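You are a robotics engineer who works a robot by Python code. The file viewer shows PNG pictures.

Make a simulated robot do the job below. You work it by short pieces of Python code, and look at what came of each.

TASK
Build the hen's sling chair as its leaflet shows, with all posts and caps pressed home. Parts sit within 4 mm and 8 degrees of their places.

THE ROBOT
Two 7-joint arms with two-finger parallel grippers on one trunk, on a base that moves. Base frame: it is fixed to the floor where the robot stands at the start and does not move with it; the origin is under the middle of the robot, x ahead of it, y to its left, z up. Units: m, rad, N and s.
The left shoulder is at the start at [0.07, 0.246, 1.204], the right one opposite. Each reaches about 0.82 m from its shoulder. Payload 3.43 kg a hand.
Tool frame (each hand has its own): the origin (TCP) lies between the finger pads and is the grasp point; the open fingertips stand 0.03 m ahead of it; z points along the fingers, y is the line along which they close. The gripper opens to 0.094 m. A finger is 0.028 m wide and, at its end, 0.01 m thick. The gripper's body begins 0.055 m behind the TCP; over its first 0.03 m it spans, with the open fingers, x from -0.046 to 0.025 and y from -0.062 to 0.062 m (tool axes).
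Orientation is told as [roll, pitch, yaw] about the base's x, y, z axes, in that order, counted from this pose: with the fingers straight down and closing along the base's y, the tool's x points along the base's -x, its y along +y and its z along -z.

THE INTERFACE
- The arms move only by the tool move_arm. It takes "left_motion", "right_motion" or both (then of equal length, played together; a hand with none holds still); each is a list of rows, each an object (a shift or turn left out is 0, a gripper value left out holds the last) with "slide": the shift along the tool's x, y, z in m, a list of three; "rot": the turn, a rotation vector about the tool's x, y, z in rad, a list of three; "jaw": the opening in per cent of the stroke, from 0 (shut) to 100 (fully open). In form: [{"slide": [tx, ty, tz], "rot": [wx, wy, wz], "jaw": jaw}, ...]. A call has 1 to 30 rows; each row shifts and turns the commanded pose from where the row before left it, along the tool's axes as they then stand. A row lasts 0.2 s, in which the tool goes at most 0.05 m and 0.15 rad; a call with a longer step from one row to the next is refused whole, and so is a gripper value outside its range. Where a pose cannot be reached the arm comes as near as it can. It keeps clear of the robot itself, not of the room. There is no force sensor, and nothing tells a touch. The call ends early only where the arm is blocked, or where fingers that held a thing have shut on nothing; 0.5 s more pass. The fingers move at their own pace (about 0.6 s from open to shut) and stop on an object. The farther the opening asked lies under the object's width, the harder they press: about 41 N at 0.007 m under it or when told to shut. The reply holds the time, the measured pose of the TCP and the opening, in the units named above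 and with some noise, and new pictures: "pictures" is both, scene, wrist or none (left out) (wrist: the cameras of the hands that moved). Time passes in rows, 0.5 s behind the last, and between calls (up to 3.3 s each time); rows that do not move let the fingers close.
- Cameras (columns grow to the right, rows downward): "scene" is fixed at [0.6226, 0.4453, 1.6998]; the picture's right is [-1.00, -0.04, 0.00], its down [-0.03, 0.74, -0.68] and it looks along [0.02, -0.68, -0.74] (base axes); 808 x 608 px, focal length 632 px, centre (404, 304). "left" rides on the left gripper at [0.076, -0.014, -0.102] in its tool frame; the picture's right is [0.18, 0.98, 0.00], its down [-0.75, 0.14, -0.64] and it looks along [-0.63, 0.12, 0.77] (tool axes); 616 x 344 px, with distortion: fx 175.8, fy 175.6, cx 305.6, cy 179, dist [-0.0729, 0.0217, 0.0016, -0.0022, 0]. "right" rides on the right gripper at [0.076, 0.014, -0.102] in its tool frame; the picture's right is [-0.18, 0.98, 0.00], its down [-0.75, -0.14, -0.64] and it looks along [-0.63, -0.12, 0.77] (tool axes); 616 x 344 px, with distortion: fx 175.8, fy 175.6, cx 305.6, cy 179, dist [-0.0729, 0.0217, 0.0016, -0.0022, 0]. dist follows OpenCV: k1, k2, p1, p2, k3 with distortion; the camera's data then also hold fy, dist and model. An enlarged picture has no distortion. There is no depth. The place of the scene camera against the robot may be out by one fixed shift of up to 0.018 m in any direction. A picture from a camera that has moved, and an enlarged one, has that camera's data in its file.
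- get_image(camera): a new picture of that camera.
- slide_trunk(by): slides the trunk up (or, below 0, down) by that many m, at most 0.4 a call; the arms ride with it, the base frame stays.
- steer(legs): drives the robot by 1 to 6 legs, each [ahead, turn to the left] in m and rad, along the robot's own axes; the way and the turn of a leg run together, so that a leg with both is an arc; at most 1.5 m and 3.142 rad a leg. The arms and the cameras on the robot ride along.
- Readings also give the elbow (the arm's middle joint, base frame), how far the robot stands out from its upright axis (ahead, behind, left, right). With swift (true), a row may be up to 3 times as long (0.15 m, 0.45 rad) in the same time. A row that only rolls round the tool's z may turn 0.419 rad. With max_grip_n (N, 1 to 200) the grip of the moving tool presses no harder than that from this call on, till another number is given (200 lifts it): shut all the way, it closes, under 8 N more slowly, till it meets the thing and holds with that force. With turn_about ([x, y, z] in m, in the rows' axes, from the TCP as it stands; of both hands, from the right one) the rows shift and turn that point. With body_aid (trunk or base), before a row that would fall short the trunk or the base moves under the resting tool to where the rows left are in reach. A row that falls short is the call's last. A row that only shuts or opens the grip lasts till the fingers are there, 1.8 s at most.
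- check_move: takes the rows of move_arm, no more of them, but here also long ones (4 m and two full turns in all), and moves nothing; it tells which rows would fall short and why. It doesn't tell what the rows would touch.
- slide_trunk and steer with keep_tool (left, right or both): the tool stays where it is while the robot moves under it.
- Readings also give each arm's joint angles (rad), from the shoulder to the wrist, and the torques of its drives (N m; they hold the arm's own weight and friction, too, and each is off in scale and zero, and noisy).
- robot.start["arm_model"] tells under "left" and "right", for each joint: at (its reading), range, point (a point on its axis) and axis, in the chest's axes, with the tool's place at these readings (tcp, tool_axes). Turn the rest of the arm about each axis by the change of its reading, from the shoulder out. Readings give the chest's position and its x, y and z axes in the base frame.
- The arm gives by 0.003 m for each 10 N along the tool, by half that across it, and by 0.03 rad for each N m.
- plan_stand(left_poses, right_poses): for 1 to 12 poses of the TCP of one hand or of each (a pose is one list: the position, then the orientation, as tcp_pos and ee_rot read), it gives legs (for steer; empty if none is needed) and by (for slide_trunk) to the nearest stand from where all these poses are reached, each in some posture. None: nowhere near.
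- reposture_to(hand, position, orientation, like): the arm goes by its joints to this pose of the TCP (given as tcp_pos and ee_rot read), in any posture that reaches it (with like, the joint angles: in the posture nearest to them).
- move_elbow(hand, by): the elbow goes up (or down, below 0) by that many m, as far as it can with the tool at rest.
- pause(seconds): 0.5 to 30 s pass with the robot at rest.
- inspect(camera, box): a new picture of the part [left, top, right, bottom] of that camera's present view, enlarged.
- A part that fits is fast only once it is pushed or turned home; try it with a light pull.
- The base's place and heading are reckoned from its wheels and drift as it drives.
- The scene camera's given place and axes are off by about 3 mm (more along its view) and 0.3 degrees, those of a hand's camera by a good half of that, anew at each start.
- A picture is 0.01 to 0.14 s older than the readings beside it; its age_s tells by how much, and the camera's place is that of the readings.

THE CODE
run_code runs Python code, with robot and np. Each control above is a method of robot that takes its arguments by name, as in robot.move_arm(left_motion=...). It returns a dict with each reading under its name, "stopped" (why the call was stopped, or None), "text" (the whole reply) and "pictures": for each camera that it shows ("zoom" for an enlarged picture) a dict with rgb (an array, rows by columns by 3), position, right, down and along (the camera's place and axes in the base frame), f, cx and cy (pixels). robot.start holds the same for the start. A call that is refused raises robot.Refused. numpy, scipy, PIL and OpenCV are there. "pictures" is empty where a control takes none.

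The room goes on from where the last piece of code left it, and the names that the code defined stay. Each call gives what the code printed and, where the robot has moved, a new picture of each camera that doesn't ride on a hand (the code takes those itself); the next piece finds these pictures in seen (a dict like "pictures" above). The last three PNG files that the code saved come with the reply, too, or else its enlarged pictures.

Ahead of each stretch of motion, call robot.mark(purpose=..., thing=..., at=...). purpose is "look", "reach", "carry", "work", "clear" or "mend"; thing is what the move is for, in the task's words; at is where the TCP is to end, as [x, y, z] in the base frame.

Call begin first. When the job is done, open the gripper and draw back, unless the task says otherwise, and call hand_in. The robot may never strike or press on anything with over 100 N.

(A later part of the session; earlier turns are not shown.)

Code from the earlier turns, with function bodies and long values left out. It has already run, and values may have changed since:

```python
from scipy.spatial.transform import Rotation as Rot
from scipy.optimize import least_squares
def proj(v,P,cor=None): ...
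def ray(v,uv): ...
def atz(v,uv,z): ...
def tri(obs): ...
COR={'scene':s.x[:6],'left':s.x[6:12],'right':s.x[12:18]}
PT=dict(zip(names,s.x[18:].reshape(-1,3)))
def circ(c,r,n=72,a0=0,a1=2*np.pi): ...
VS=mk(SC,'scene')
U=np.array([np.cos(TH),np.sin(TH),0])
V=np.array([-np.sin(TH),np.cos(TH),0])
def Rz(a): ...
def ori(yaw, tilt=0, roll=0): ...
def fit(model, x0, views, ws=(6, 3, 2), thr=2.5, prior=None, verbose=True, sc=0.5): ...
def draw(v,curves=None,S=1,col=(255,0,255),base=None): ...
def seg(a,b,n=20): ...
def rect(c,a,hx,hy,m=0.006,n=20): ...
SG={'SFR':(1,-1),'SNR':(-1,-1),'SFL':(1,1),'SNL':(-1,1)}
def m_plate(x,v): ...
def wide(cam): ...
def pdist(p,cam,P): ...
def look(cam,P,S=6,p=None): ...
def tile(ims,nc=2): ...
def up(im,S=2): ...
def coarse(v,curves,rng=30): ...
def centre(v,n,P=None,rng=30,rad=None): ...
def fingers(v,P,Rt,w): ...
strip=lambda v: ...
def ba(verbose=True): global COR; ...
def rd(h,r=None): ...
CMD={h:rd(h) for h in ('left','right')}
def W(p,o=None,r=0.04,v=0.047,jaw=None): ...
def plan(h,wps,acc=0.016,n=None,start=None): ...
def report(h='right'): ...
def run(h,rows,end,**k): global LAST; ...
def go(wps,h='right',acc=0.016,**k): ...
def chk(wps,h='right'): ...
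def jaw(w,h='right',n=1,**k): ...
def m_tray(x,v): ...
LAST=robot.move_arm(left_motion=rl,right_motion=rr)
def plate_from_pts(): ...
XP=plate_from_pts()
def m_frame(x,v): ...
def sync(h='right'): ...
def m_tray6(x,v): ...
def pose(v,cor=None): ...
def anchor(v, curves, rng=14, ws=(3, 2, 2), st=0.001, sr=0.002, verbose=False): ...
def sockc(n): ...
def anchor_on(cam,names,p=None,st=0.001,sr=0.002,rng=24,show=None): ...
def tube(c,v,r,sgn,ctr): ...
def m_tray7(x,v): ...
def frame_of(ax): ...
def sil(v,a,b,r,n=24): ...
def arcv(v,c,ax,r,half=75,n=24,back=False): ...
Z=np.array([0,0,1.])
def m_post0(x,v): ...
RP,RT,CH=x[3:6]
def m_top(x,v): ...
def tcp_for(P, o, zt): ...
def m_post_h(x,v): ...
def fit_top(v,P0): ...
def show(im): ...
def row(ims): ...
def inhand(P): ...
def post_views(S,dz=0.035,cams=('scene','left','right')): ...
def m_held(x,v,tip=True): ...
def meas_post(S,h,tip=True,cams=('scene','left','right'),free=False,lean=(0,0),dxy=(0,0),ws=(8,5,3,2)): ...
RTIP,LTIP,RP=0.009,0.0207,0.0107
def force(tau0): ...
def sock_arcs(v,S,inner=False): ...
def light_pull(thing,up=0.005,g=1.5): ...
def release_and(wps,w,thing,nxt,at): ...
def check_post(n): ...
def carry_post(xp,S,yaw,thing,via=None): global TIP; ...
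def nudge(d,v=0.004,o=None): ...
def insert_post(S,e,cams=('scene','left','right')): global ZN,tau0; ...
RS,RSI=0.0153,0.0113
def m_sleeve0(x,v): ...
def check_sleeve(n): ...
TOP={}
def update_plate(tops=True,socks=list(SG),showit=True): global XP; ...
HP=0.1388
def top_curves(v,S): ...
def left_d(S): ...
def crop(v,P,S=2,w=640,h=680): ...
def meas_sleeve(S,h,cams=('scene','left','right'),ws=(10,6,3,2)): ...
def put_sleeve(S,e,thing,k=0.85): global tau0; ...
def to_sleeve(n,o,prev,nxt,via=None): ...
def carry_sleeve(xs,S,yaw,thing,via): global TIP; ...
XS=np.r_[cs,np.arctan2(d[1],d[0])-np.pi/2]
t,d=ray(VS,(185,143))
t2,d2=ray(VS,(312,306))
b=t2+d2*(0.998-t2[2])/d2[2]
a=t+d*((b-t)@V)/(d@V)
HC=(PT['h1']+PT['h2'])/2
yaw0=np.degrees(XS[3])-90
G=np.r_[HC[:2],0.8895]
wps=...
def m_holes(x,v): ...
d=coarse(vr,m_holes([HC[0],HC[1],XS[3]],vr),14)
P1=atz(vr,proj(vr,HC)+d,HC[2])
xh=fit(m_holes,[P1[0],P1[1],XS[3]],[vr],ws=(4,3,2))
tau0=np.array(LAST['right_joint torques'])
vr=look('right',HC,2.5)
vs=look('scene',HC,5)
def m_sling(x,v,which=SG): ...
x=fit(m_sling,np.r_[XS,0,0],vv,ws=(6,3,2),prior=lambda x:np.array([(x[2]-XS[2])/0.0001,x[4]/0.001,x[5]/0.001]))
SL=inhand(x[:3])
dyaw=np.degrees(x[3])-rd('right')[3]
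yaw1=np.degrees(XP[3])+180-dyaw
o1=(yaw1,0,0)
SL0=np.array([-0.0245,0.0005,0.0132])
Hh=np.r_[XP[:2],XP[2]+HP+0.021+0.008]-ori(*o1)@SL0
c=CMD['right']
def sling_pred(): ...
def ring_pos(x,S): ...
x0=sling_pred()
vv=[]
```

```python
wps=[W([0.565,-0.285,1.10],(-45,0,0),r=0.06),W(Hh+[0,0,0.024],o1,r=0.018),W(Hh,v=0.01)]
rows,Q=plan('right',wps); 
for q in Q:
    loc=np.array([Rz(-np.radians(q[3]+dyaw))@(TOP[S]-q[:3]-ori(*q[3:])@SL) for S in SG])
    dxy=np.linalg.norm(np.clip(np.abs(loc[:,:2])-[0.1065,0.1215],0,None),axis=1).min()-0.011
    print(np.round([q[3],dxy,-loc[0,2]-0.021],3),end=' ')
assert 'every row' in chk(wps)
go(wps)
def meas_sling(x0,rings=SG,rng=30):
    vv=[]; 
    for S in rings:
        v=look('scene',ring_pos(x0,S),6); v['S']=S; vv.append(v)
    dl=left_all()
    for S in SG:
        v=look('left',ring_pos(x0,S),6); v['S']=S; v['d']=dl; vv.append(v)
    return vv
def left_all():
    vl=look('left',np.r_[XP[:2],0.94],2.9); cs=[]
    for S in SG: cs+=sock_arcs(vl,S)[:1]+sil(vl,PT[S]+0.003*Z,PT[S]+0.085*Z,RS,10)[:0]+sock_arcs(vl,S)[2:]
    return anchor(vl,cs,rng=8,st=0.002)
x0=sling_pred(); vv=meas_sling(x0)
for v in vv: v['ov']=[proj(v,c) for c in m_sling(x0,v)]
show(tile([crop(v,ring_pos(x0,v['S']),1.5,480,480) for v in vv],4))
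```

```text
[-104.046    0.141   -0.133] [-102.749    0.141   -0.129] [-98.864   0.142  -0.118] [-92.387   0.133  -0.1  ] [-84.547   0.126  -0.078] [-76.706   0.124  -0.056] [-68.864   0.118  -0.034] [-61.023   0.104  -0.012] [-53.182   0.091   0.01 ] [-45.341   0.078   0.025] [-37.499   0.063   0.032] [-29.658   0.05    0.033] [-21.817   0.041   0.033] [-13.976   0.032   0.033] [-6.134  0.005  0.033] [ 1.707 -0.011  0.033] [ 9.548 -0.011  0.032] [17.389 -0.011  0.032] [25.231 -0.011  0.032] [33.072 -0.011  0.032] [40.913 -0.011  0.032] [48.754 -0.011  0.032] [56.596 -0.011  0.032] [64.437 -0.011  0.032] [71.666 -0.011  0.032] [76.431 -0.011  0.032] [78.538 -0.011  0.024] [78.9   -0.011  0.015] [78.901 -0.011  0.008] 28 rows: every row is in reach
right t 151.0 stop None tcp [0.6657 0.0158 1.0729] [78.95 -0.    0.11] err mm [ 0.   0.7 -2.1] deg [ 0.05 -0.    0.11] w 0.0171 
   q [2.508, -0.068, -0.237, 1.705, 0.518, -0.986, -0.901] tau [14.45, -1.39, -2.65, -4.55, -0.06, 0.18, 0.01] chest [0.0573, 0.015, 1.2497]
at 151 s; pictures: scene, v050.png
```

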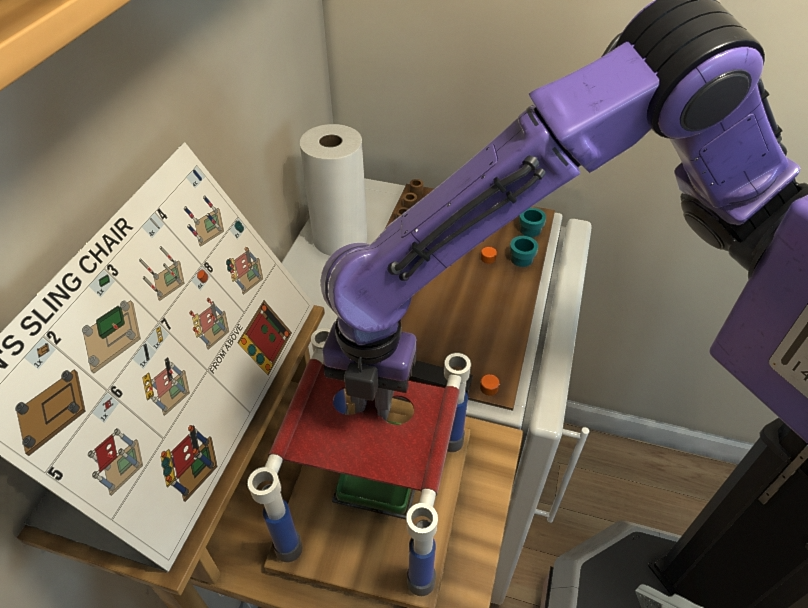

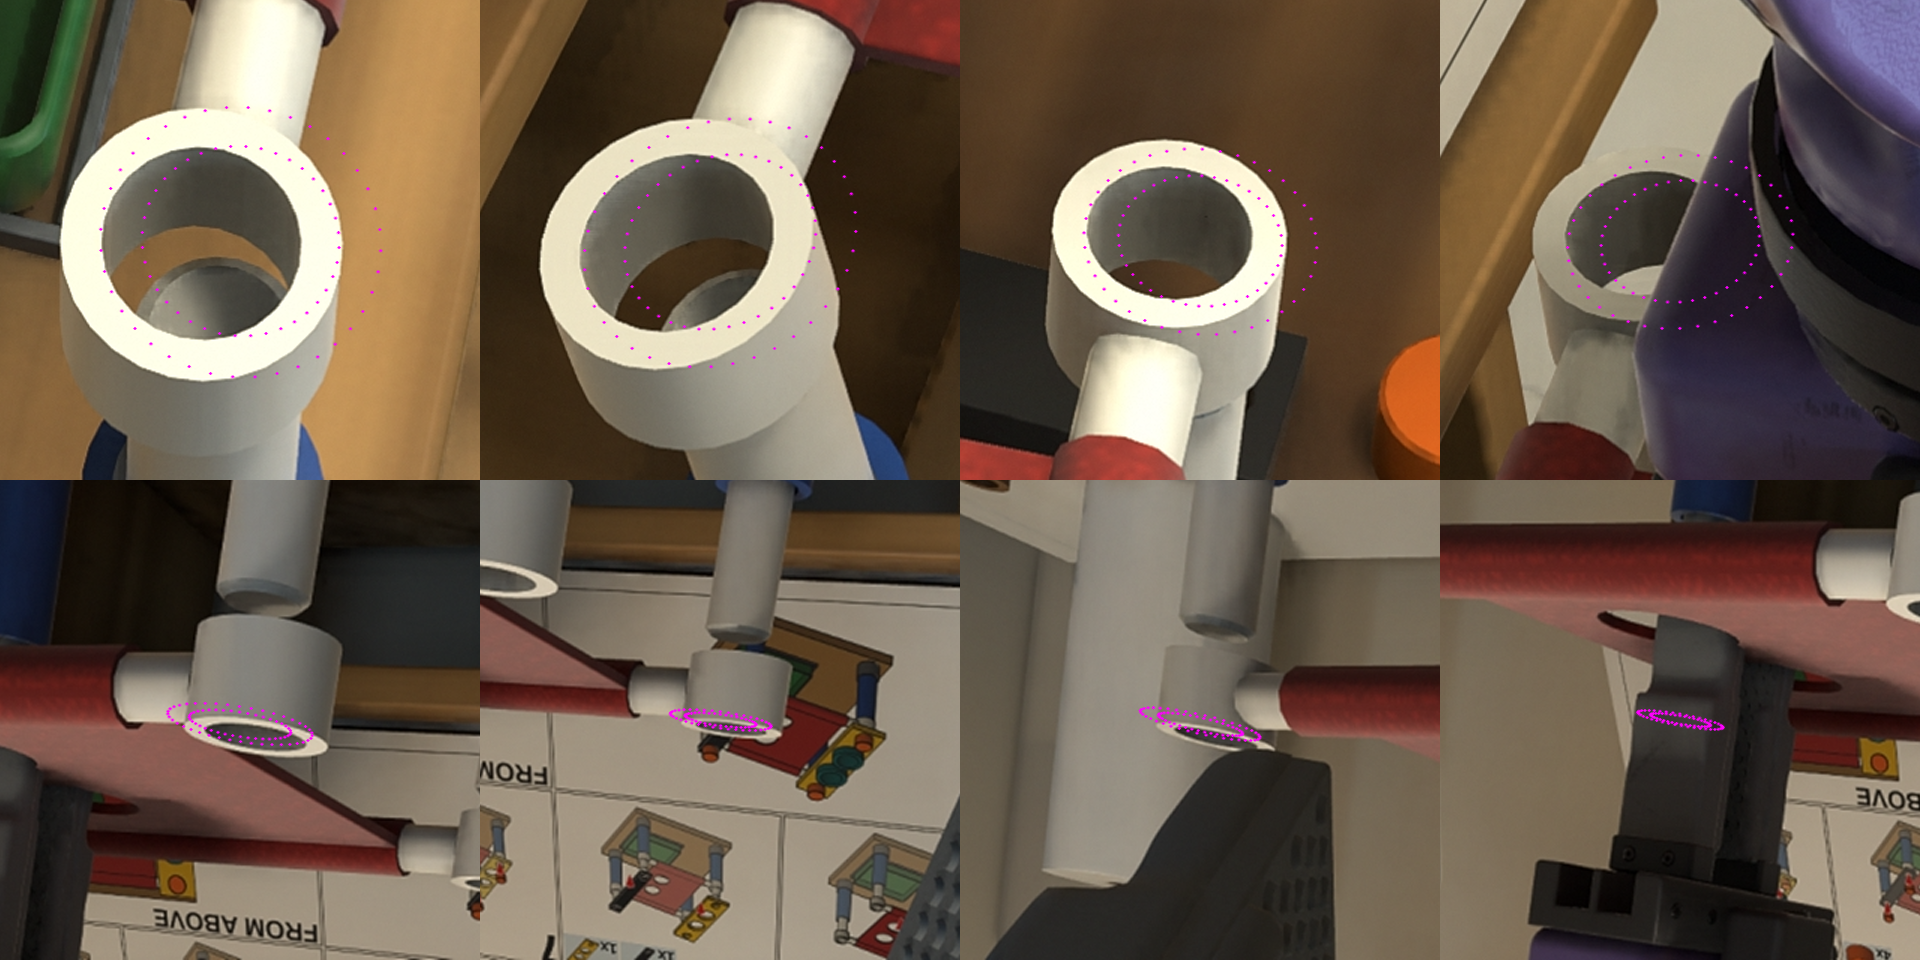

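```python
OPP={'SFR':'SNL','SNR':'SFL','SFL':'SNR','SNL':'SFR'}
def m_sling2(x,v):
    Rm=Rot.from_euler('xyz',[x[4],x[5],x[3]]).as_matrix(); t=ring_pos(x,v['S']); ax=Rm[:,2]
    if v['cam']=='scene': return m_sling(x,v)
    c=m_sling(x,v)+sil(v,t-0.002*ax,t-0.019*ax,0.0165,10)[(1 if v['S']=='SFL' else 0):][:1]
    return c+[arcv(v,t-0.021*ax,ax,0.0165,50,16)]
def fit_sling(x0,anch=True):
    vv=[v for v in meas_sling(x0) if v['S']!='SNL']; Q=[]
    for v in vv:
        if v['cam']=='left' and anch:
            t=TOP[OPP[v['S']]]; Rm,tt=pose(v); v['R'],v['t']=Rm,tt; v['cam']='lfix'; COR['lfix']=np.zeros(6)
            print(np.round(anchor(v,sil(v,t-0.004*Z,t-0.04*Z,RP,20)+[arcv(v,t-CH*Z,Z,RP,70)],rng=0,st=0.0005,sr=0.0005)[:3]*1000,2))
        elif v['cam']=='scene':
            Q.append(centre(v,None,ring_pos(x0,v['S']),40,(0.0165,0.0116))[1]-ring_pos(x0,v['S']))
    x1=x0.copy(); x1[:3]+=np.mean(Q,0)
    x=fit(m_sling2,x1,vv,ws=(5,3,2,2))
    E=np.array([ring_pos(x,S)-0.021*Rot.from_euler('xyz',[x[4],x[5],x[3]]).as_matrix()[:,2]-TOP[OPP[S]] for S in SG])
    dy=(np.degrees(x[3]-XP[3]))%360-180
    print('ring bottoms - post tops mm',dict(zip([OPP[S] for S in SG],np.round(E*1000,1).tolist())),'yaw err',round(dy,3),'tilt',np.round(np.degrees(x[4:]),2))
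    show(tile([crop(v,ring_pos(x,v['S']),1.5,480,480) for v in vv],3)); return x,E.mean(0),dy
x0=sling_pred(); x0[2]+=0.003
xsl,e,dy=fit_sling(x0)
```

```text
[0.06 0.5  0.34]
[-0.25  0.36  0.16]
[0.01 0.47 0.09]
fit [0.6729 0.0407 1.0625 2.9471 0.0061 0.0005] n 514 / 558 med 0.22
ring bottoms - post tops mm {'SNL': [2.9, 1.3, 8.0], 'SFL': [2.9, 1.4, 8.0], 'SNR': [3.1, 1.2, 9.2], 'SFR': [3.1, 1.4, 9.3]} yaw err 0.051 tilt [0.35 0.03]
at 151 s; pictures: v051.png
```

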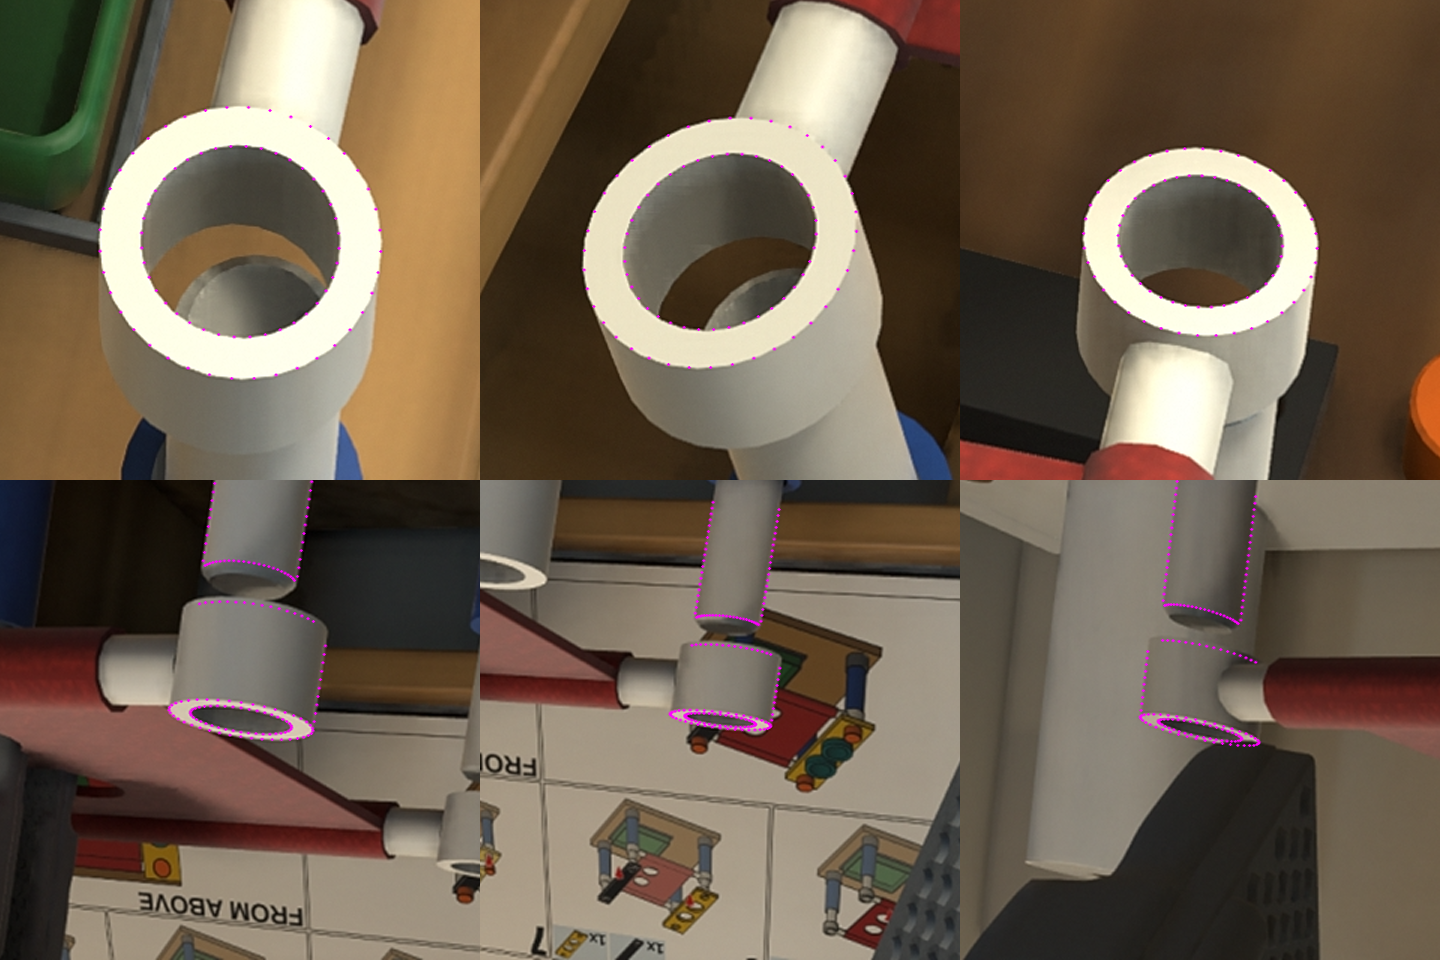

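```python
robot.mark(purpose='work',thing='red sling onto the four posts',at=(rd('right')[:3]-[e[0],e[1],0.056]).tolist())
c=CMD['right']; d=np.array([-e[0],-e[1],-0.0045])
nudge(d,o=(c[3]-dy,0.3,0))
x0=xsl.copy(); x0[:3]+=d; x0[4]=0.002
xsl,e,dy=fit_sling(x0)
```

```text
right t 151.8 stop None tcp [0.6628 0.0148 1.0709] [79.01  0.34  0.11] err mm [0.1 1.  0.4] deg [0.16 0.04 0.11] w 0.0171 
   q [2.512, -0.063, -0.232, 1.723, 0.517, -0.963, -0.913] tau [15.11, -1.41, -2.37, -4.62, -0.02, 0.15, 0.02] chest [0.0571, 0.0149, 1.2497]
[0.05 0.1  0.21]
[-0.21  0.17  0.1 ]
[-0.05  0.13 -0.07]
fit [ 0.6695  0.0402  1.0588  2.9469 -0.001  -0.0006] n 519 / 558 med 0.21
ring bottoms - post tops mm {'SNL': [-0.5, 1.0, 5.1], 'SFL': [-0.4, 1.1, 5.0], 'SNR': [-0.3, 0.9, 4.9], 'SFR': [-0.3, 1.0, 4.8]} yaw err 0.037 tilt [-0.06 -0.04]
at 152 s; pictures: scene, v052.png
```

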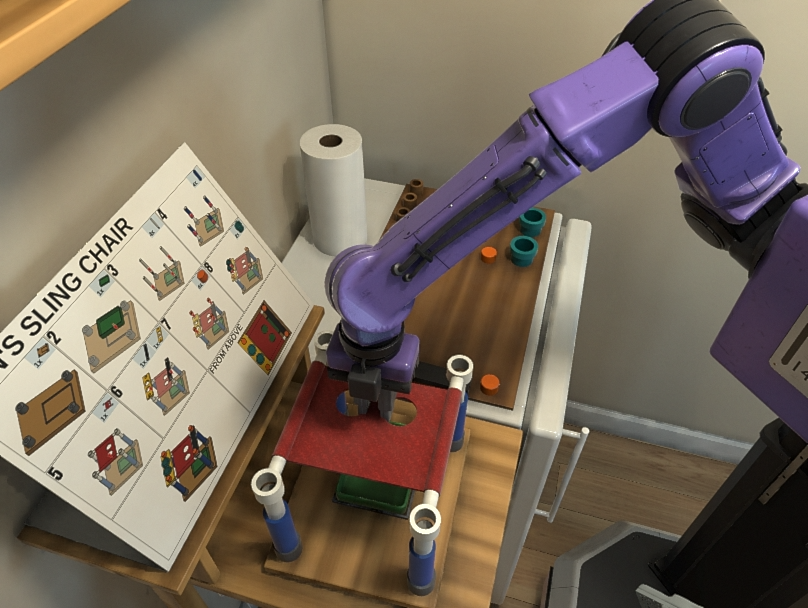

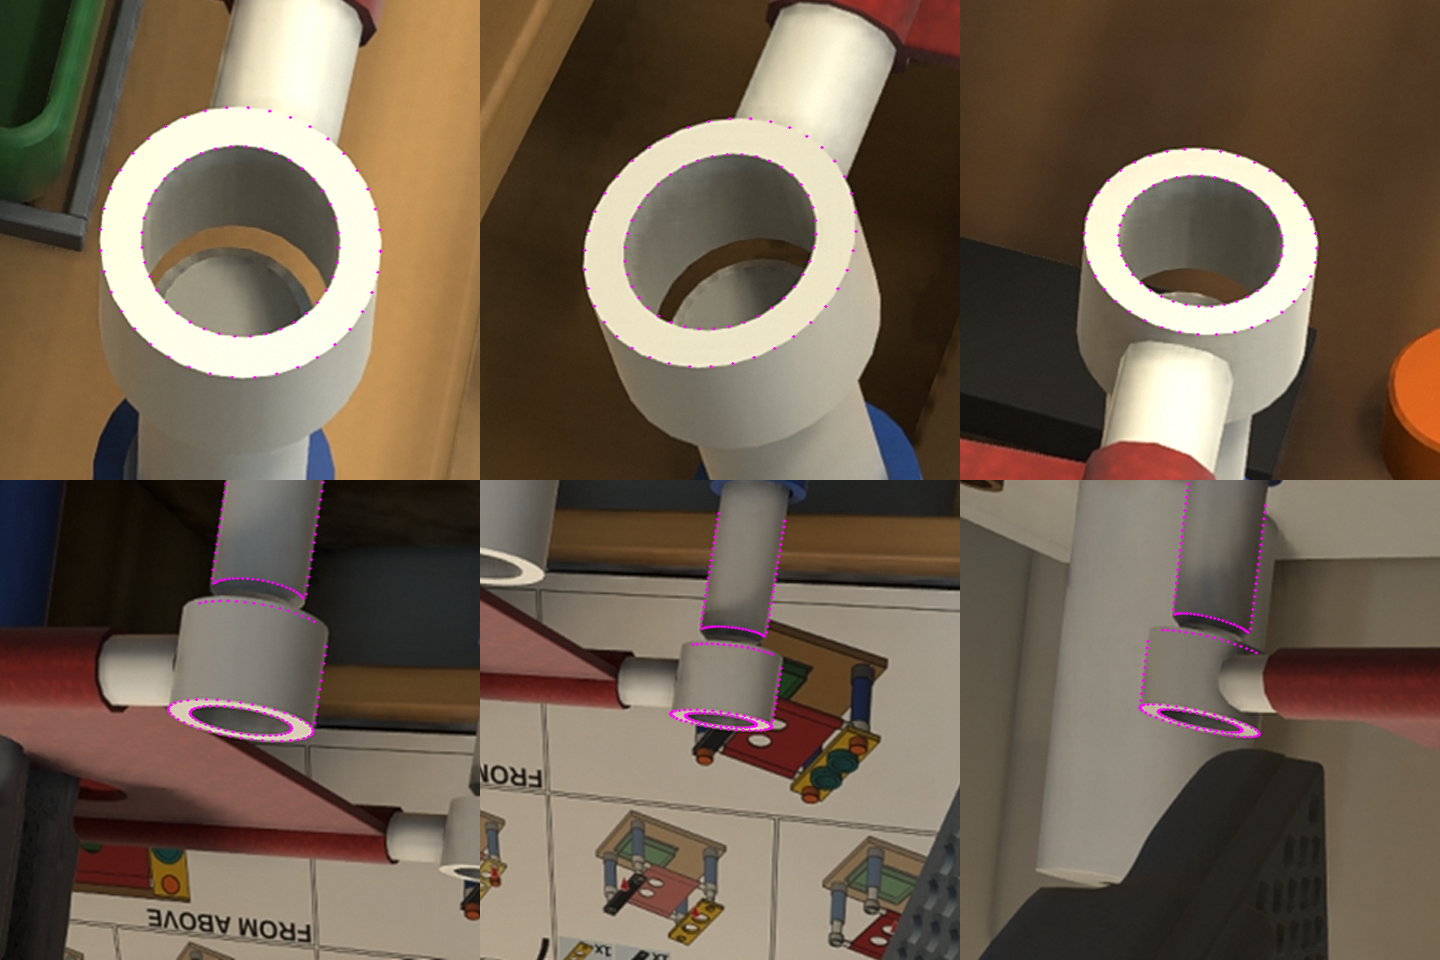

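```python
tau0=np.array(LAST['right_joint torques']); c=CMD['right'][:3].copy(); d=np.array([-0.85*e[0],-0.85*e[1],-0.011])
go([W(c+[d[0],d[1],-0.002],r=0.001,v=0.003),W(c+d,v=0.004)]); print(force(tau0))
x0=xsl.copy(); x0[:3]+=d
xsl,e,dy=fit_sling(x0,anch=False)
assert e[2]<-0.004 and np.abs(xsl[4:]).max()<0.01
c=CMD['right'][:3].copy(); d=np.array([-0.7*e[0],-0.7*e[1],1.0065-xsl[2]])
go([W(c+[d[0],d[1],-0.01],r=0.005,v=0.008),W(c+d,v=0.01)],acc=0.006); print(force(tau0))
vs=look('scene',np.r_[XP[:2],0.98],2.8); vl=look('left',np.r_[XP[:2],0.96],3.2); show(row([vs['rgb'],up(vl['rgb'],1.8)]))
```

```text
right t 152.9 stop None tcp [0.6627 0.013  1.0596] [79.01  0.34  0.11] err mm [-0.3  0.1  0.1] deg [0.16 0.04 0.11] w 0.0171 
   q [2.489, -0.056, -0.23, 1.723, 0.51, -0.935, -0.925] tau [14.48, -1.17, -2.14, -4.81, -0.01, 0.16, 0.0] chest [0.0573, 0.0149, 1.2497]
[ 2.1  0.8 -1.6]
fit [ 0.6701  0.039   1.0477  2.9467 -0.0013 -0.0028] n 515 / 558 med 0.33
ring bottoms - post tops mm {'SNL': [0.1, -0.2, -5.7], 'SFL': [0.1, -0.1, -6.2], 'SNR': [0.2, -0.2, -6.0], 'SFR': [0.2, -0.1, -6.5]} yaw err 0.028 tilt [-0.07 -0.16]
right t 154.5 stop None tcp [0.6634 0.0131 1.0184] [78.9   0.34  0.17] err mm [0.5 0.  0.1] deg [0.05 0.04 0.17] w 0.0171 
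   q [2.396, -0.035, -0.216, 1.716, 0.489, -0.833, -0.963] tau [14.88, -1.37, -2.04, -4.41, -0.06, 0.17, 0.02] chest [0.0574, 0.015, 1.2497]
[-0.6  0.2 -0.6]
at 155 s; pictures: scene, v053.png, v054.png
```

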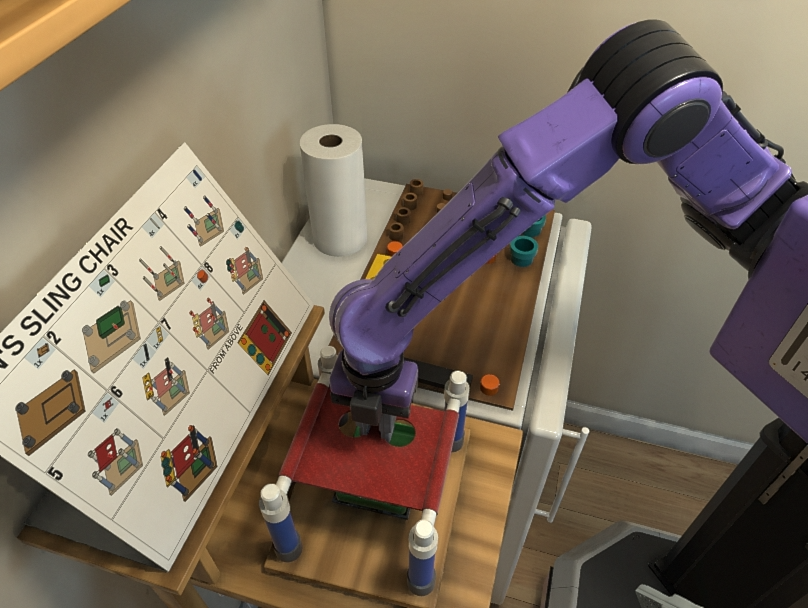

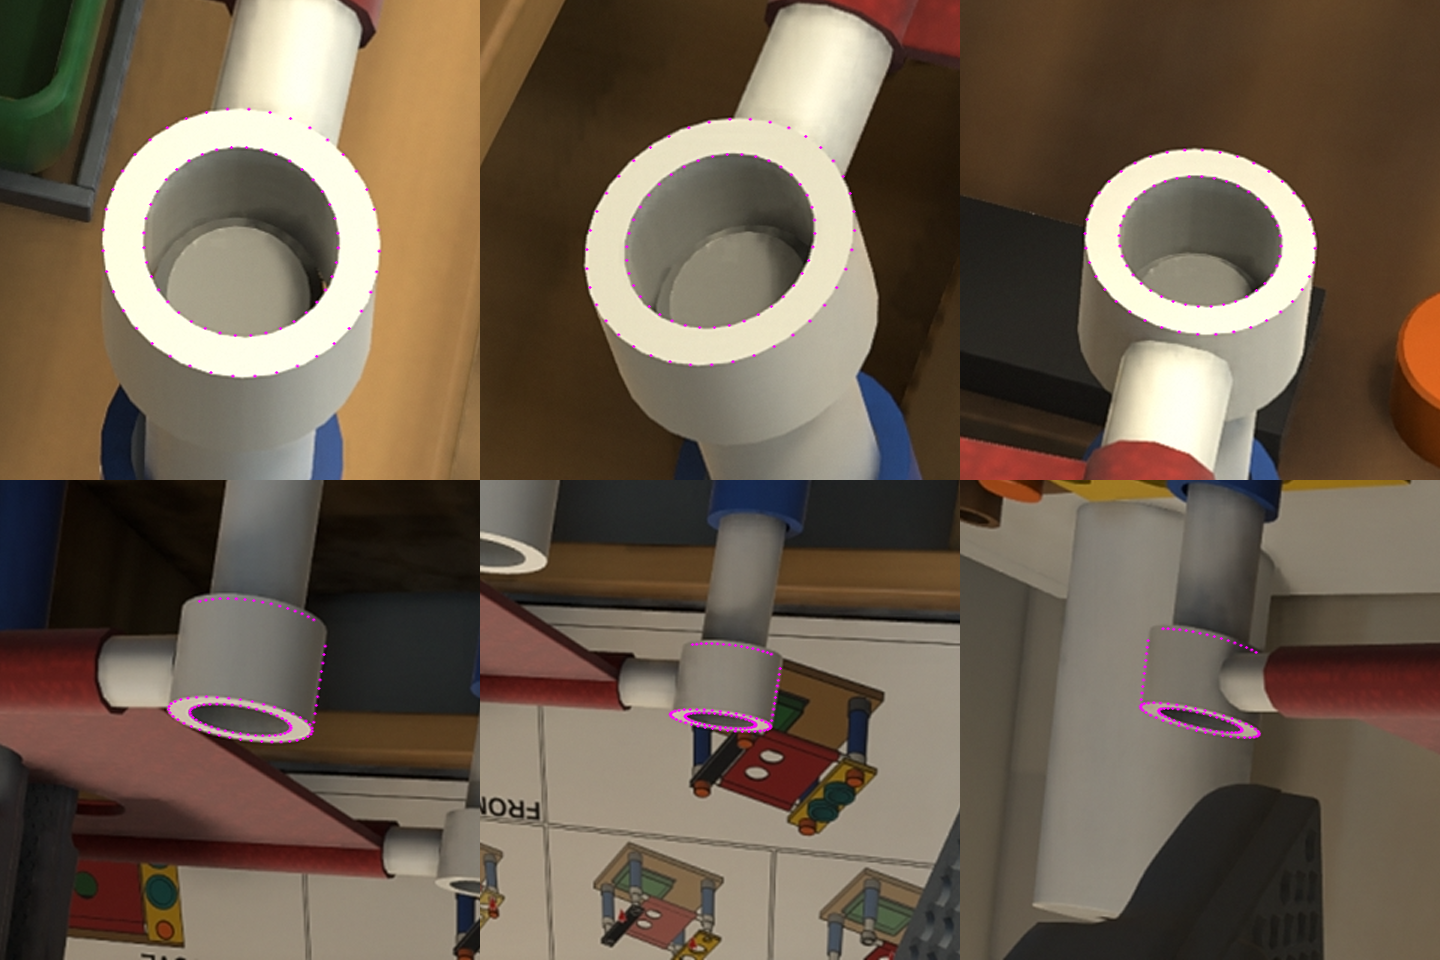

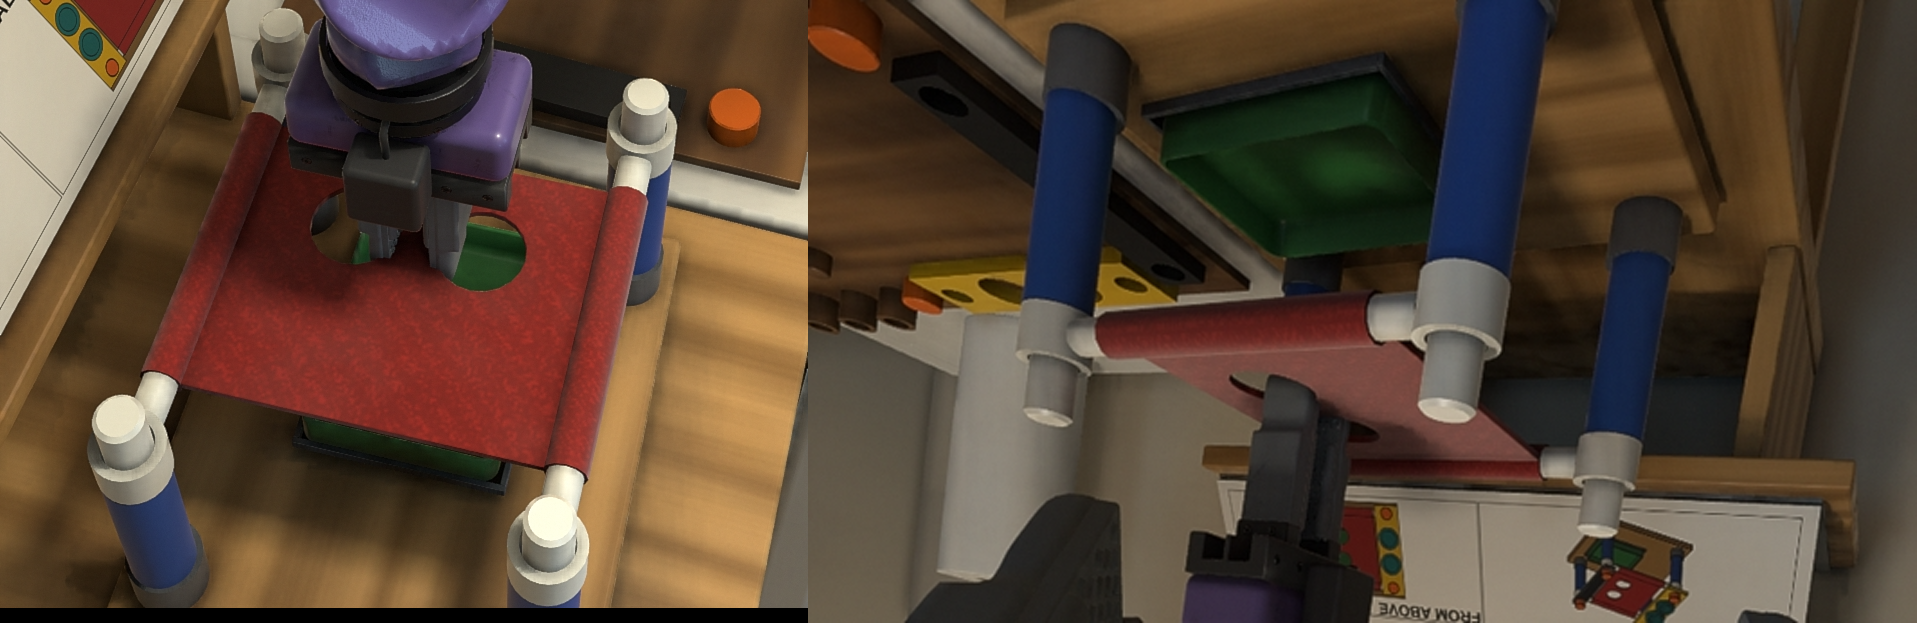

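```python
BC=(PT['bN']+PT['bF'])/2; d=PT['bF']-PT['bN']; yb=np.degrees(np.arctan2(d[1],d[0])); print(BC,yb)
G=np.r_[BC[:2],0.8882]; c=CMD['right']
wps=[W([c[0],c[1],1.08],r=0.03),W([G[0],G[1],1.07],(15,0,0),r=0.06),W(G+[0,0,0.05],(yb,0,0),r=0.02),W(G,v=0.015)]
assert 'every row' in chk(wps)
robot.mark(purpose='clear',thing='red sling',at=c[:3].tolist()); jaw(0.05)
wps[1]['jaw']=0.056
robot.mark(purpose='reach',thing='black bar',at=G.tolist()); go(wps)
vr=look('right',BC,2); vs=look('scene',BC,4); m=rd('right')
show(row([draw(vs,fingers(vs,m[:3],ori(*m[3:]),0.056)),draw(vr,[proj(vr,q) for q in rect(BC,np.radians(yb),0.108,0.0167)],1.7)]))
vl=look('left',BC,9); show(up(vl['rgb'],2))
```

```text
[ 0.6331 -0.1857  0.8667] -15.61308356784773
19 rows: every row is in reach
right t 155.5 stop None tcp [0.6635 0.0132 1.0181] [78.9   0.34  0.11] err mm [ 0.6  0.1 -0.2] deg [0.05 0.04 0.11] w 0.0502 
   q [2.395, -0.035, -0.216, 1.714, 0.489, -0.831, -0.963] tau [14.92, -1.34, -2.16, -3.85, -0.01, 0.03, 0.02] chest [0.057, 0.0149, 1.2497]
right t 159.8 stop None tcp [ 0.6346 -0.1856  0.8894] [-15.64  -0.17   0.  ] err mm [1.5 0.1 1.2] deg [-0.03 -0.17  0.  ] w 0.0563 
   q [2.135, 0.25, -0.501, 1.841, 0.916, -0.489, -0.288] tau [12.29, -4.82, -2.76, -2.46, -0.01, 0.13, 0.03] chest [0.057, 0.0149, 1.2501]
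at 160 s; pictures: scene, v055.png, v056.png
```

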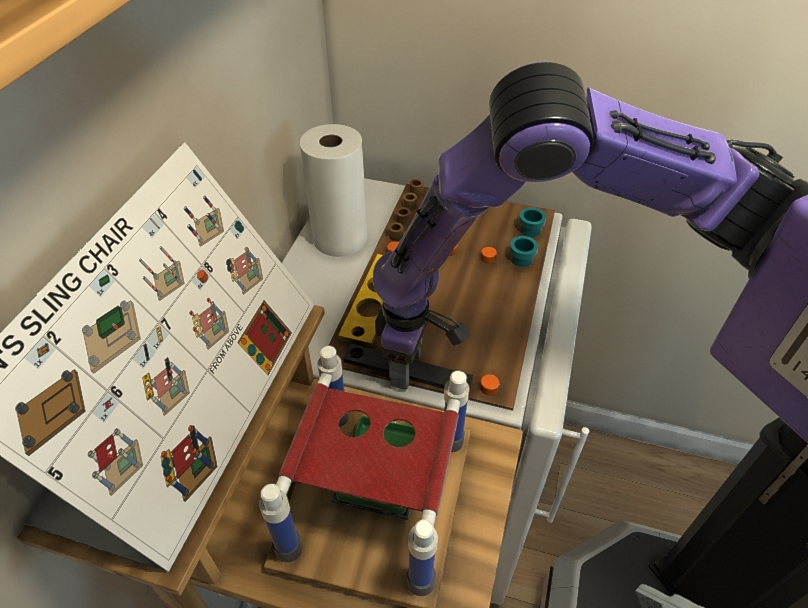

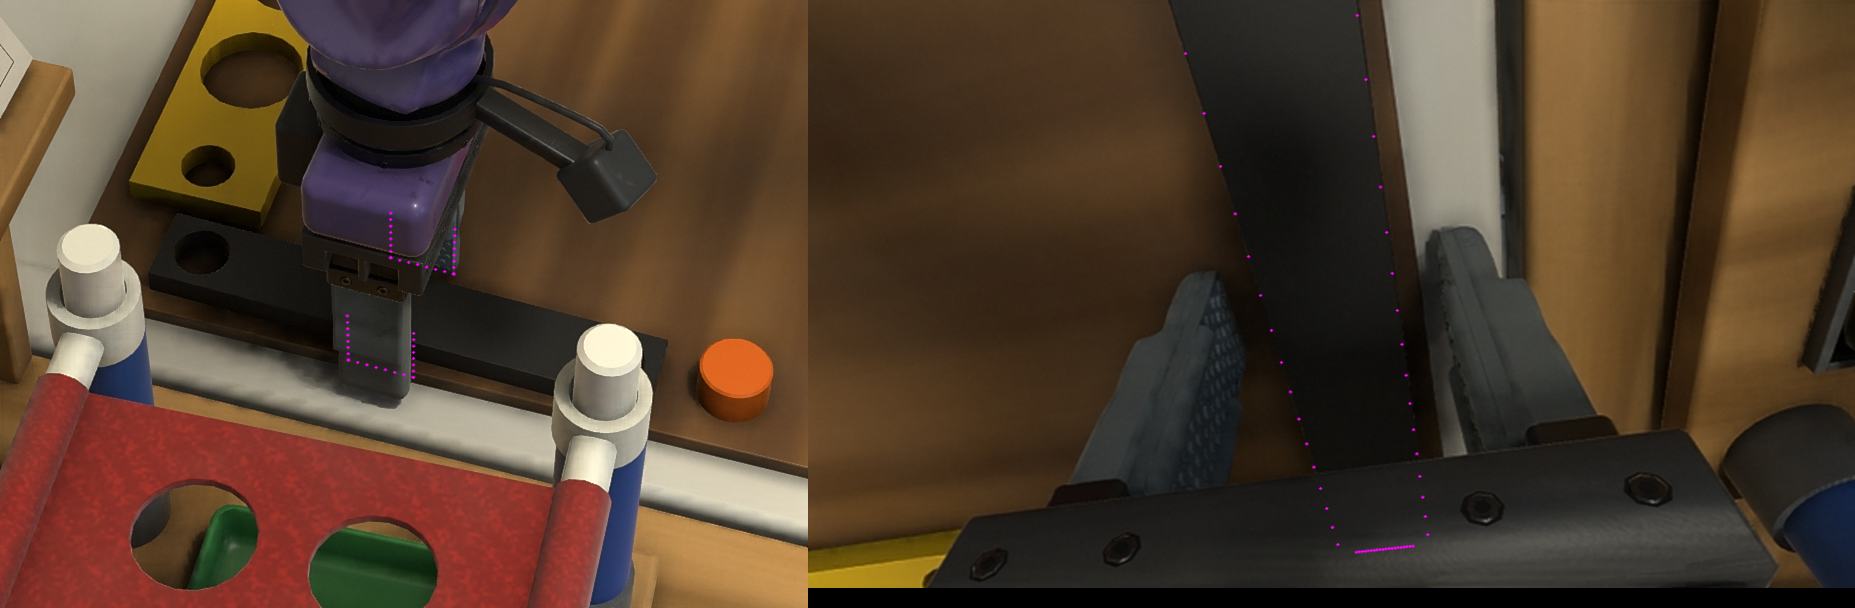

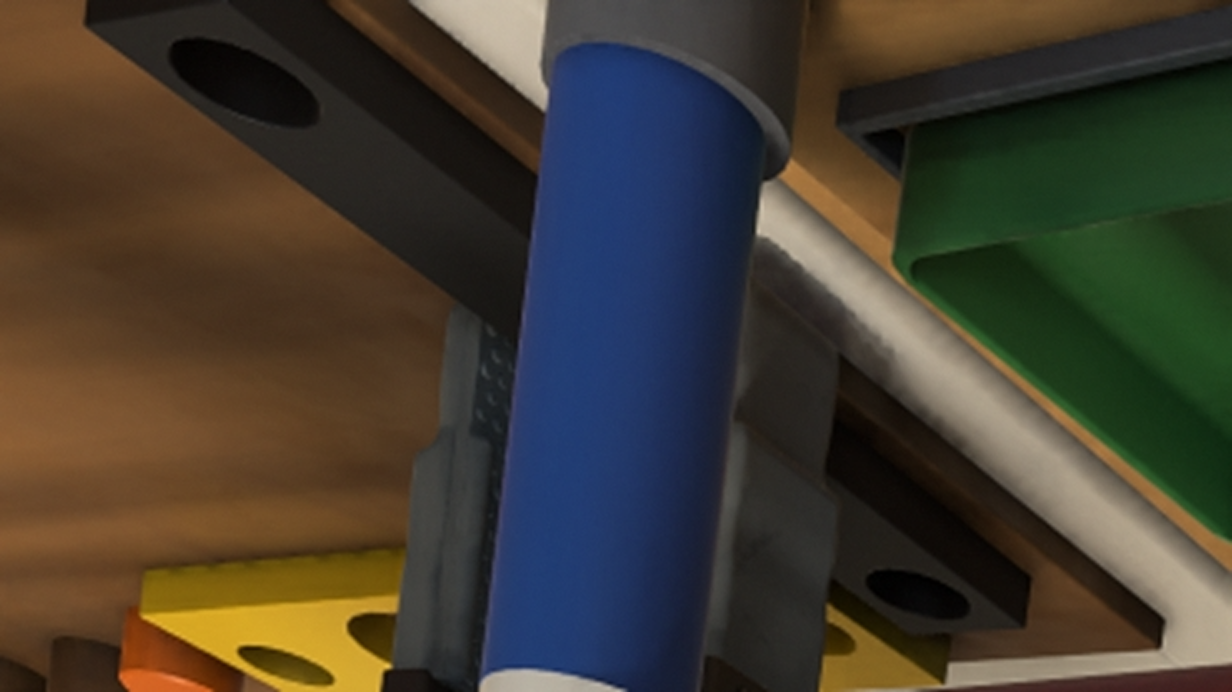

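```python
TB=0.0107
def carry_bar(C,pair,thing,wmin,wmax,lift,via=None):
    global BAR
    BAR=inhand(C); BAR[1]=0
    o1=(np.degrees(XP[3]),0,0); T=(TOP[pair[0]]+TOP[pair[1]])/2
    Hh=T+[0,0,TB+0.007]-ori(*o1)@BAR; c=CMD['right']
    wps=lift(c,Hh)+[W(Hh+[0,0,0.02],o1,r=0.015),W(Hh,v=0.01)]
    assert 'every row' in chk(wps)
    jaw(0); assert wmin<LAST['right_grip_width']<wmax
    robot.mark(purpose='carry',thing=thing,at=(Hh-[0,0,0.034]).tolist()); go(wps)
def bar_pt(x,p): return np.array(p)@Rot.from_euler('xyz',[x[4],x[5],x[3]]).as_matrix().T+x[:3]
def fixcam(v):
    v['R'],v['t']=pose(v); v['cam']='lfix'; v['d']=np.zeros(6)
def fit_bar(x0,pair,hl,hw,ws=(6,4,3,2),scene=(0,1),left=(0,1)):
    # pair = (near, far)
    def model(x,v):
        s=v['s']; c=[bar_pt(x,circ([s*0.09,0,0],0.0117,40))]
        ys=[seg([s*0.055,hw,0],[s*(hl-0.002),hw,0],14),seg([s*0.055,hw,-TB],[s*(hl-0.002),hw,-TB],14),seg([s*0.065,-hw,0],[s*(hl-0.002),-hw,0],14),seg([s*hl,-hw+0.002,0],[s*hl,hw-0.002,0],12)]
        if s<0 and v['cam']!='scene': ys.append(seg([s*hl,-hw+0.002,-TB],[s*hl,hw-0.002,-TB],12))
        return c+[bar_pt(x,q) for q in ys]
    vv=[]; Q=[]; dl=left_all()
    for k,(s,S) in enumerate(zip((-1,1),pair)):
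        P=bar_pt(x0,[s*0.085,0,0])
        if k in scene:
            v=look('scene',P,6); v['s']=s; vv.append(v); d=coarse(v,model(x0,v),30); Q.append(atz(v,proj(v,P)+d,P[2])-P)
        if k in left:
            v=look('left',P,6); v['s']=s; v['d']=dl; fixcam(v); t=TOP[S]
            if x0[2]-TB>t[2]: print(np.round(anchor(v,sil(v,t-0.004*Z,t-0.022*Z,RP,14)+[arcv(v,t-CH*Z,Z,RP,70)],rng=0,st=0.0005,sr=0.0005)[:3]*1000,2))
            vv.append(v)
    x1=x0.copy()
    if Q: x1[:3]+=np.mean(Q,0)
    lv=[v for v in vv if v['cam']=='lfix'][0]; sv=[v for v in vv if v['cam']=='scene']
    if sv:
        P=bar_pt(x1,[lv['s']*0.09,0,0]); d=coarse(lv,model(x1,lv),12); x1[:3]+=tri([(lv,proj(lv,P)+d),(VS,proj(VS,P))])-P
    x=fit(model,x1,vv,ws=ws,thr=1.2,prior=lambda x:np.array([x[4]/0.01]))
    E=np.array([bar_pt(x,[s*0.09,0,-TB])-TOP[S] for s,S in zip((-1,1),pair)]); dy=np.degrees(x[3]-XP[3])
    print('hole bottoms - post tops mm',np.round(E*1000,1).tolist(),'yaw err',round(dy,3),'tilt',np.round(np.degrees(x[4:]),2))
    show(row([crop(v,bar_pt(x,[v['s']*0.085,0,-0.005]),1.3 if v['cam']=='scene' else 2,490,560) for v in vv])); return x,E.mean(0),dy
def bar_pred():
    m=rd('right'); return np.r_[m[:3]+ori(*m[3:])@BAR,np.radians(m[3]),0,0]
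update_plate(socks=['SFL','SNL','SNR'],showit=False)
pair=('SNR','SFR')
carry_bar(BC,pair,'black bar',0.03,0.036,lambda c,Hh:[W([c[0]-0.008,c[1]+0.015,Hh[2]+0.02],r=0.04)])
xb,e,dy=fit_bar(bar_pred(),pair,0.108,0.0168)
```

```text
fit [ 0.6699  0.0393  0.894  -0.1953] n 171 / 180 med 0.47
plate moved mm [0.03 0.02 0.  ] deg 0.006
11 rows: every row is in reach
right t 160.4 stop None tcp [ 0.6347 -0.1855  0.8892] [-15.64  -0.17   0.  ] err mm [1.6 0.2 1. ] deg [-0.03 -0.17  0.  ] w 0.0328 
   q [2.133, 0.25, -0.501, 1.84, 0.916, -0.487, -0.288] tau [12.31, -6.15, -3.3, -2.57, 0.01, -0.13, 0.07] chest [0.057, 0.0149, 1.2501]
right t 163.2 stop None tcp [ 0.653  -0.0649  1.0726] [-11.4   -0.    -0.34] err mm [ 2.2 -0.9 -0.6] deg [-0.21 -0.   -0.34] w 0.0328 
   q [2.508, -0.188, -0.501, 1.871, 0.846, -0.99, 0.267] tau [12.77, -1.98, -4.26, -4.27, -0.03, 0.06, 0.06] chest [0.057, 0.0149, 1.2497]
[ 0.32 -0.73 -0.21]
[-0.45  0.84  0.15]
fit [ 0.6522 -0.0643  1.0476 -0.1887 -0.0097 -0.0226] n 355 / 388 med 0.54
hole bottoms - post tops mm [[2.8, -1.2, 2.0], [3.0, -0.1, 6.1]] yaw err 0.378 tilt [-0.55 -1.29]
at 163 s; pictures: scene, v057.png
```

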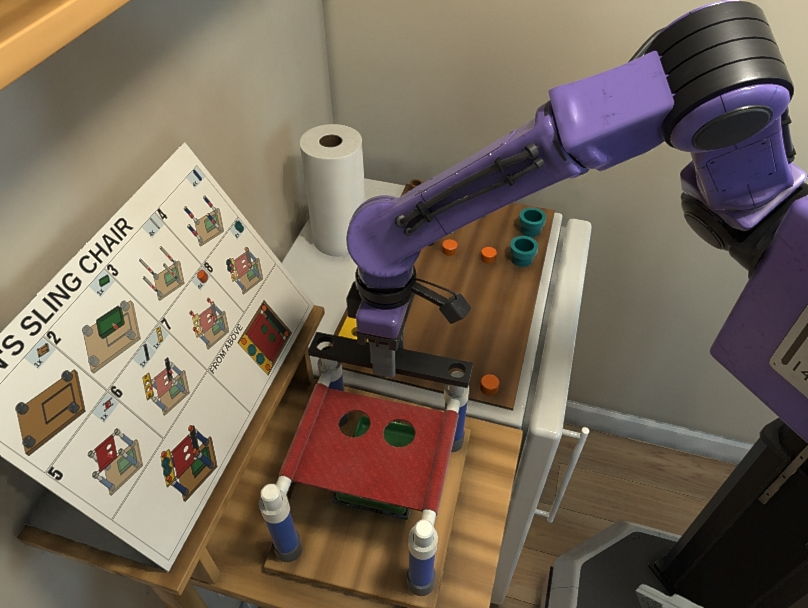

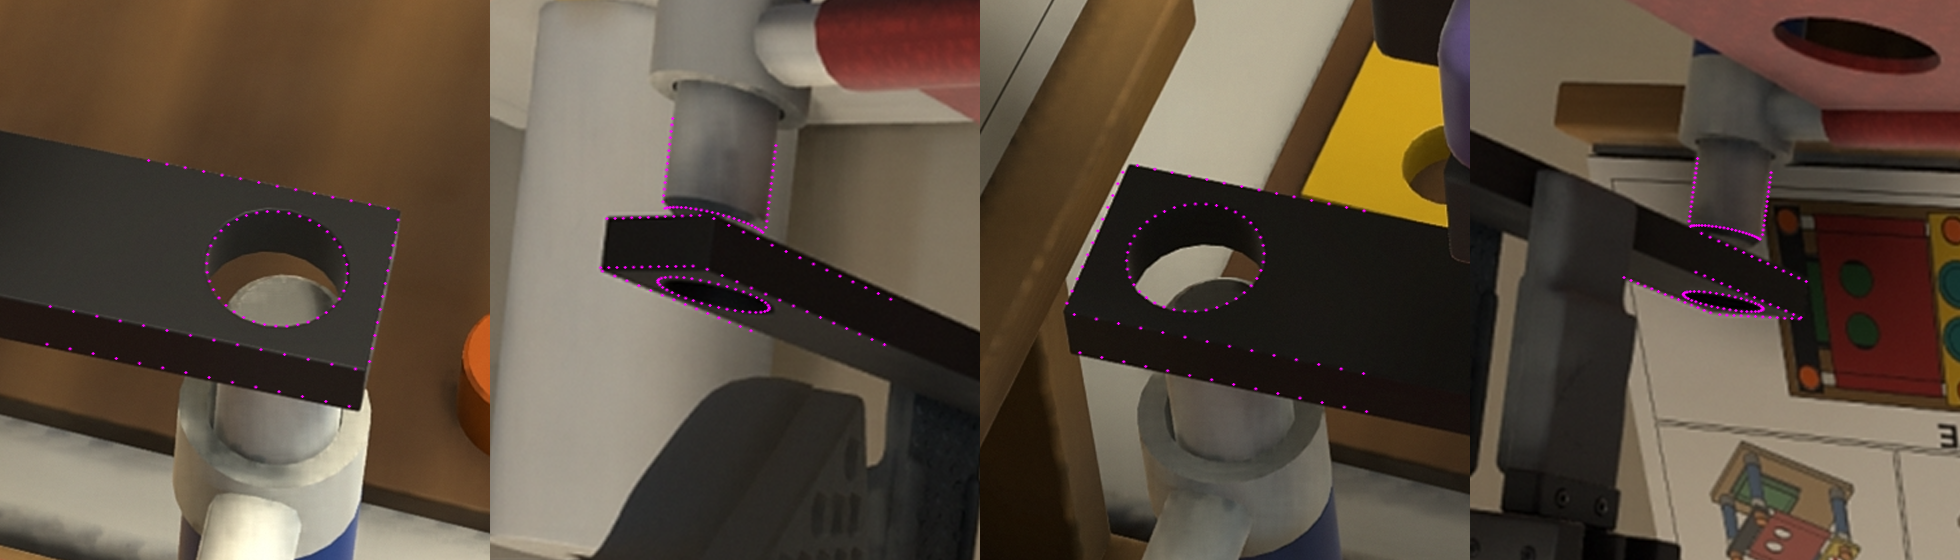

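```python
def anchor_multi(items,d0=None,ws=(4,3,2),st=0.002,sr=0.003):
    vv=[v for v,c in items]
    for v,c in items: v['d']=np.zeros(6); v['cs']=c
    Rm,t=pose(vv[0]); ob=[]
    for v,c in items:
        P=np.vstack(c).mean(0); ob.append((v,P,proj(v,P)+coarse(v,c,12)))
    cam=vv[0]['cam']
    s=least_squares(lambda x:np.concatenate([(proj(v,P,{cam:COR[cam]+x})-uv)/0.7 for v,P,uv in ob]+[x[:3]/st,x[3:]/sr]),np.zeros(6),x_scale=0.001,loss='soft_l1')
    def model(x,v):
        Rd=Rot.from_rotvec(x[3:]).as_matrix(); return [((((c-t)@Rm)-x[:3])@Rd)@Rm.T+t for c in v['cs']]
    return fit(model,s.x,vv,ws=ws[1:],thr=1.5,prior=lambda x:np.r_[x[:3]/st,x[3:]/sr]),vv
FREE_TOPS=['SNL','SFL']
def left_all(showit=False):
    p=wide('left'); it=[]
    for S in ['SNR','SNL','SFL']:
        v=look('left',PT[S],6,p); it.append((v,sock_arcs(v,S)[:1]+sock_arcs(v,S)[2:]))
    for S in FREE_TOPS:
        v=look('left',TOP[S],6,p); t=TOP[S]; it.append((v,sil(v,t-0.003*Z,t-0.014*Z,RP,14)+[circ(t,RT,36),arcv(v,t-CH*Z,Z,RP)]))
    d,vv=anchor_multi(it)
    if showit: show(row([crop(v,np.vstack(v['cs']).mean(0),2,390,390) for v in vv]))
    return d
left_all(True)
def fit_bar(x0,pair,hl,hw,ws=(5,3,2),scene=(0,1),left=(0,1),rng=30):
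    def model(x,v):
        s=v['s']; c=[bar_pt(x,circ([s*0.09,0,0],0.0117,40))]; hw,tb=x[6:8]
        ys=[seg([s*0.055,hw,0],[s*(hl-0.002),hw,0],14),seg([s*0.055,hw,-tb],[s*(hl-0.002),hw,-tb],14),seg([s*0.065,-hw,0],[s*(hl-0.002),-hw,0],14),seg([s*hl,-hw+0.002,0],[s*hl,hw-0.002,0],12)]
        if s<0 and v['cam']!='scene': ys.append(seg([s*hl,-hw+0.002,-tb],[s*hl,hw-0.002,-tb],12))
        return c+[bar_pt(x,q) for q in ys]
    x0=np.r_[x0[:6],hw,TB]; vv=[]; Q=[]; dl=left_all()
    for k,(s,S) in enumerate(zip((-1,1),pair)):
        P=bar_pt(x0,[s*0.085,0,0])
        if k in scene:
            v=look('scene',P,6); v['s']=s; vv.append(v); d=coarse(v,model(x0,v),rng); Q.append(atz(v,proj(v,P)+d,P[2])-P)
        if k in left:
            v=look('left',P,6); v['s']=s; v['d']=dl; t=TOP[S]; vv.append(v)
            v['anch']=[proj(v,q) for q in sil(v,t-0.004*Z,t-0.022*Z,RP,14)+[arcv(v,t-CH*Z,Z,RP,70)]]
    x1=x0.copy()
    if Q:
        x1[:3]+=np.mean(Q,0); lv=[v for v in vv if v['cam']=='left'][0]
        P=bar_pt(x1,[lv['s']*0.09,0,0]); d=coarse(lv,model(x1,lv),12); x1[:3]+=tri([(lv,proj(lv,P)+d),(VS,proj(VS,P))])-P
    x=fit(model,x1,vv,ws=ws,thr=1.2,prior=lambda x:np.array([x[4]/0.01]))
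    E=np.array([bar_pt(x,[s*0.09,0,-x[7]])-TOP[S] for s,S in zip((-1,1),pair)]); dy=np.degrees(x[3]-XP[3])
    print('hole bottoms - post tops mm',np.round(E*1000,1).tolist(),'yaw err',round(dy,3),'tilt',np.round(np.degrees(x[4:6]),2))
    show(row([crop(v,bar_pt(x,[v['s']*0.085,0,-0.005]),1.3 if v['cam']=='scene' else 2,490,560) for v in vv])); return x,E.mean(0),dy
xb,e,dy=fit_bar(bar_pred(),pair,0.1075,0.0168)
```

```text
fit [ 0.0025 -0.0011 -0.0003  0.0008 -0.0017 -0.0011] n 351 / 356 med 0.17
fit [ 0.0025 -0.0011 -0.0003  0.0008 -0.0017 -0.0011] n 351 / 356 med 0.18
fit [ 0.6524 -0.0631  1.0492 -0.2004 -0.0093 -0.0071  0.0167  0.0117] n 377 / 388 med 0.21
hole bottoms - post tops mm [[3.0, 0.9, 4.0], [2.8, 0.0, 5.3]] yaw err -0.296 tilt [-0.53 -0.41]
at 163 s; pictures: v058.png, v059.png
```

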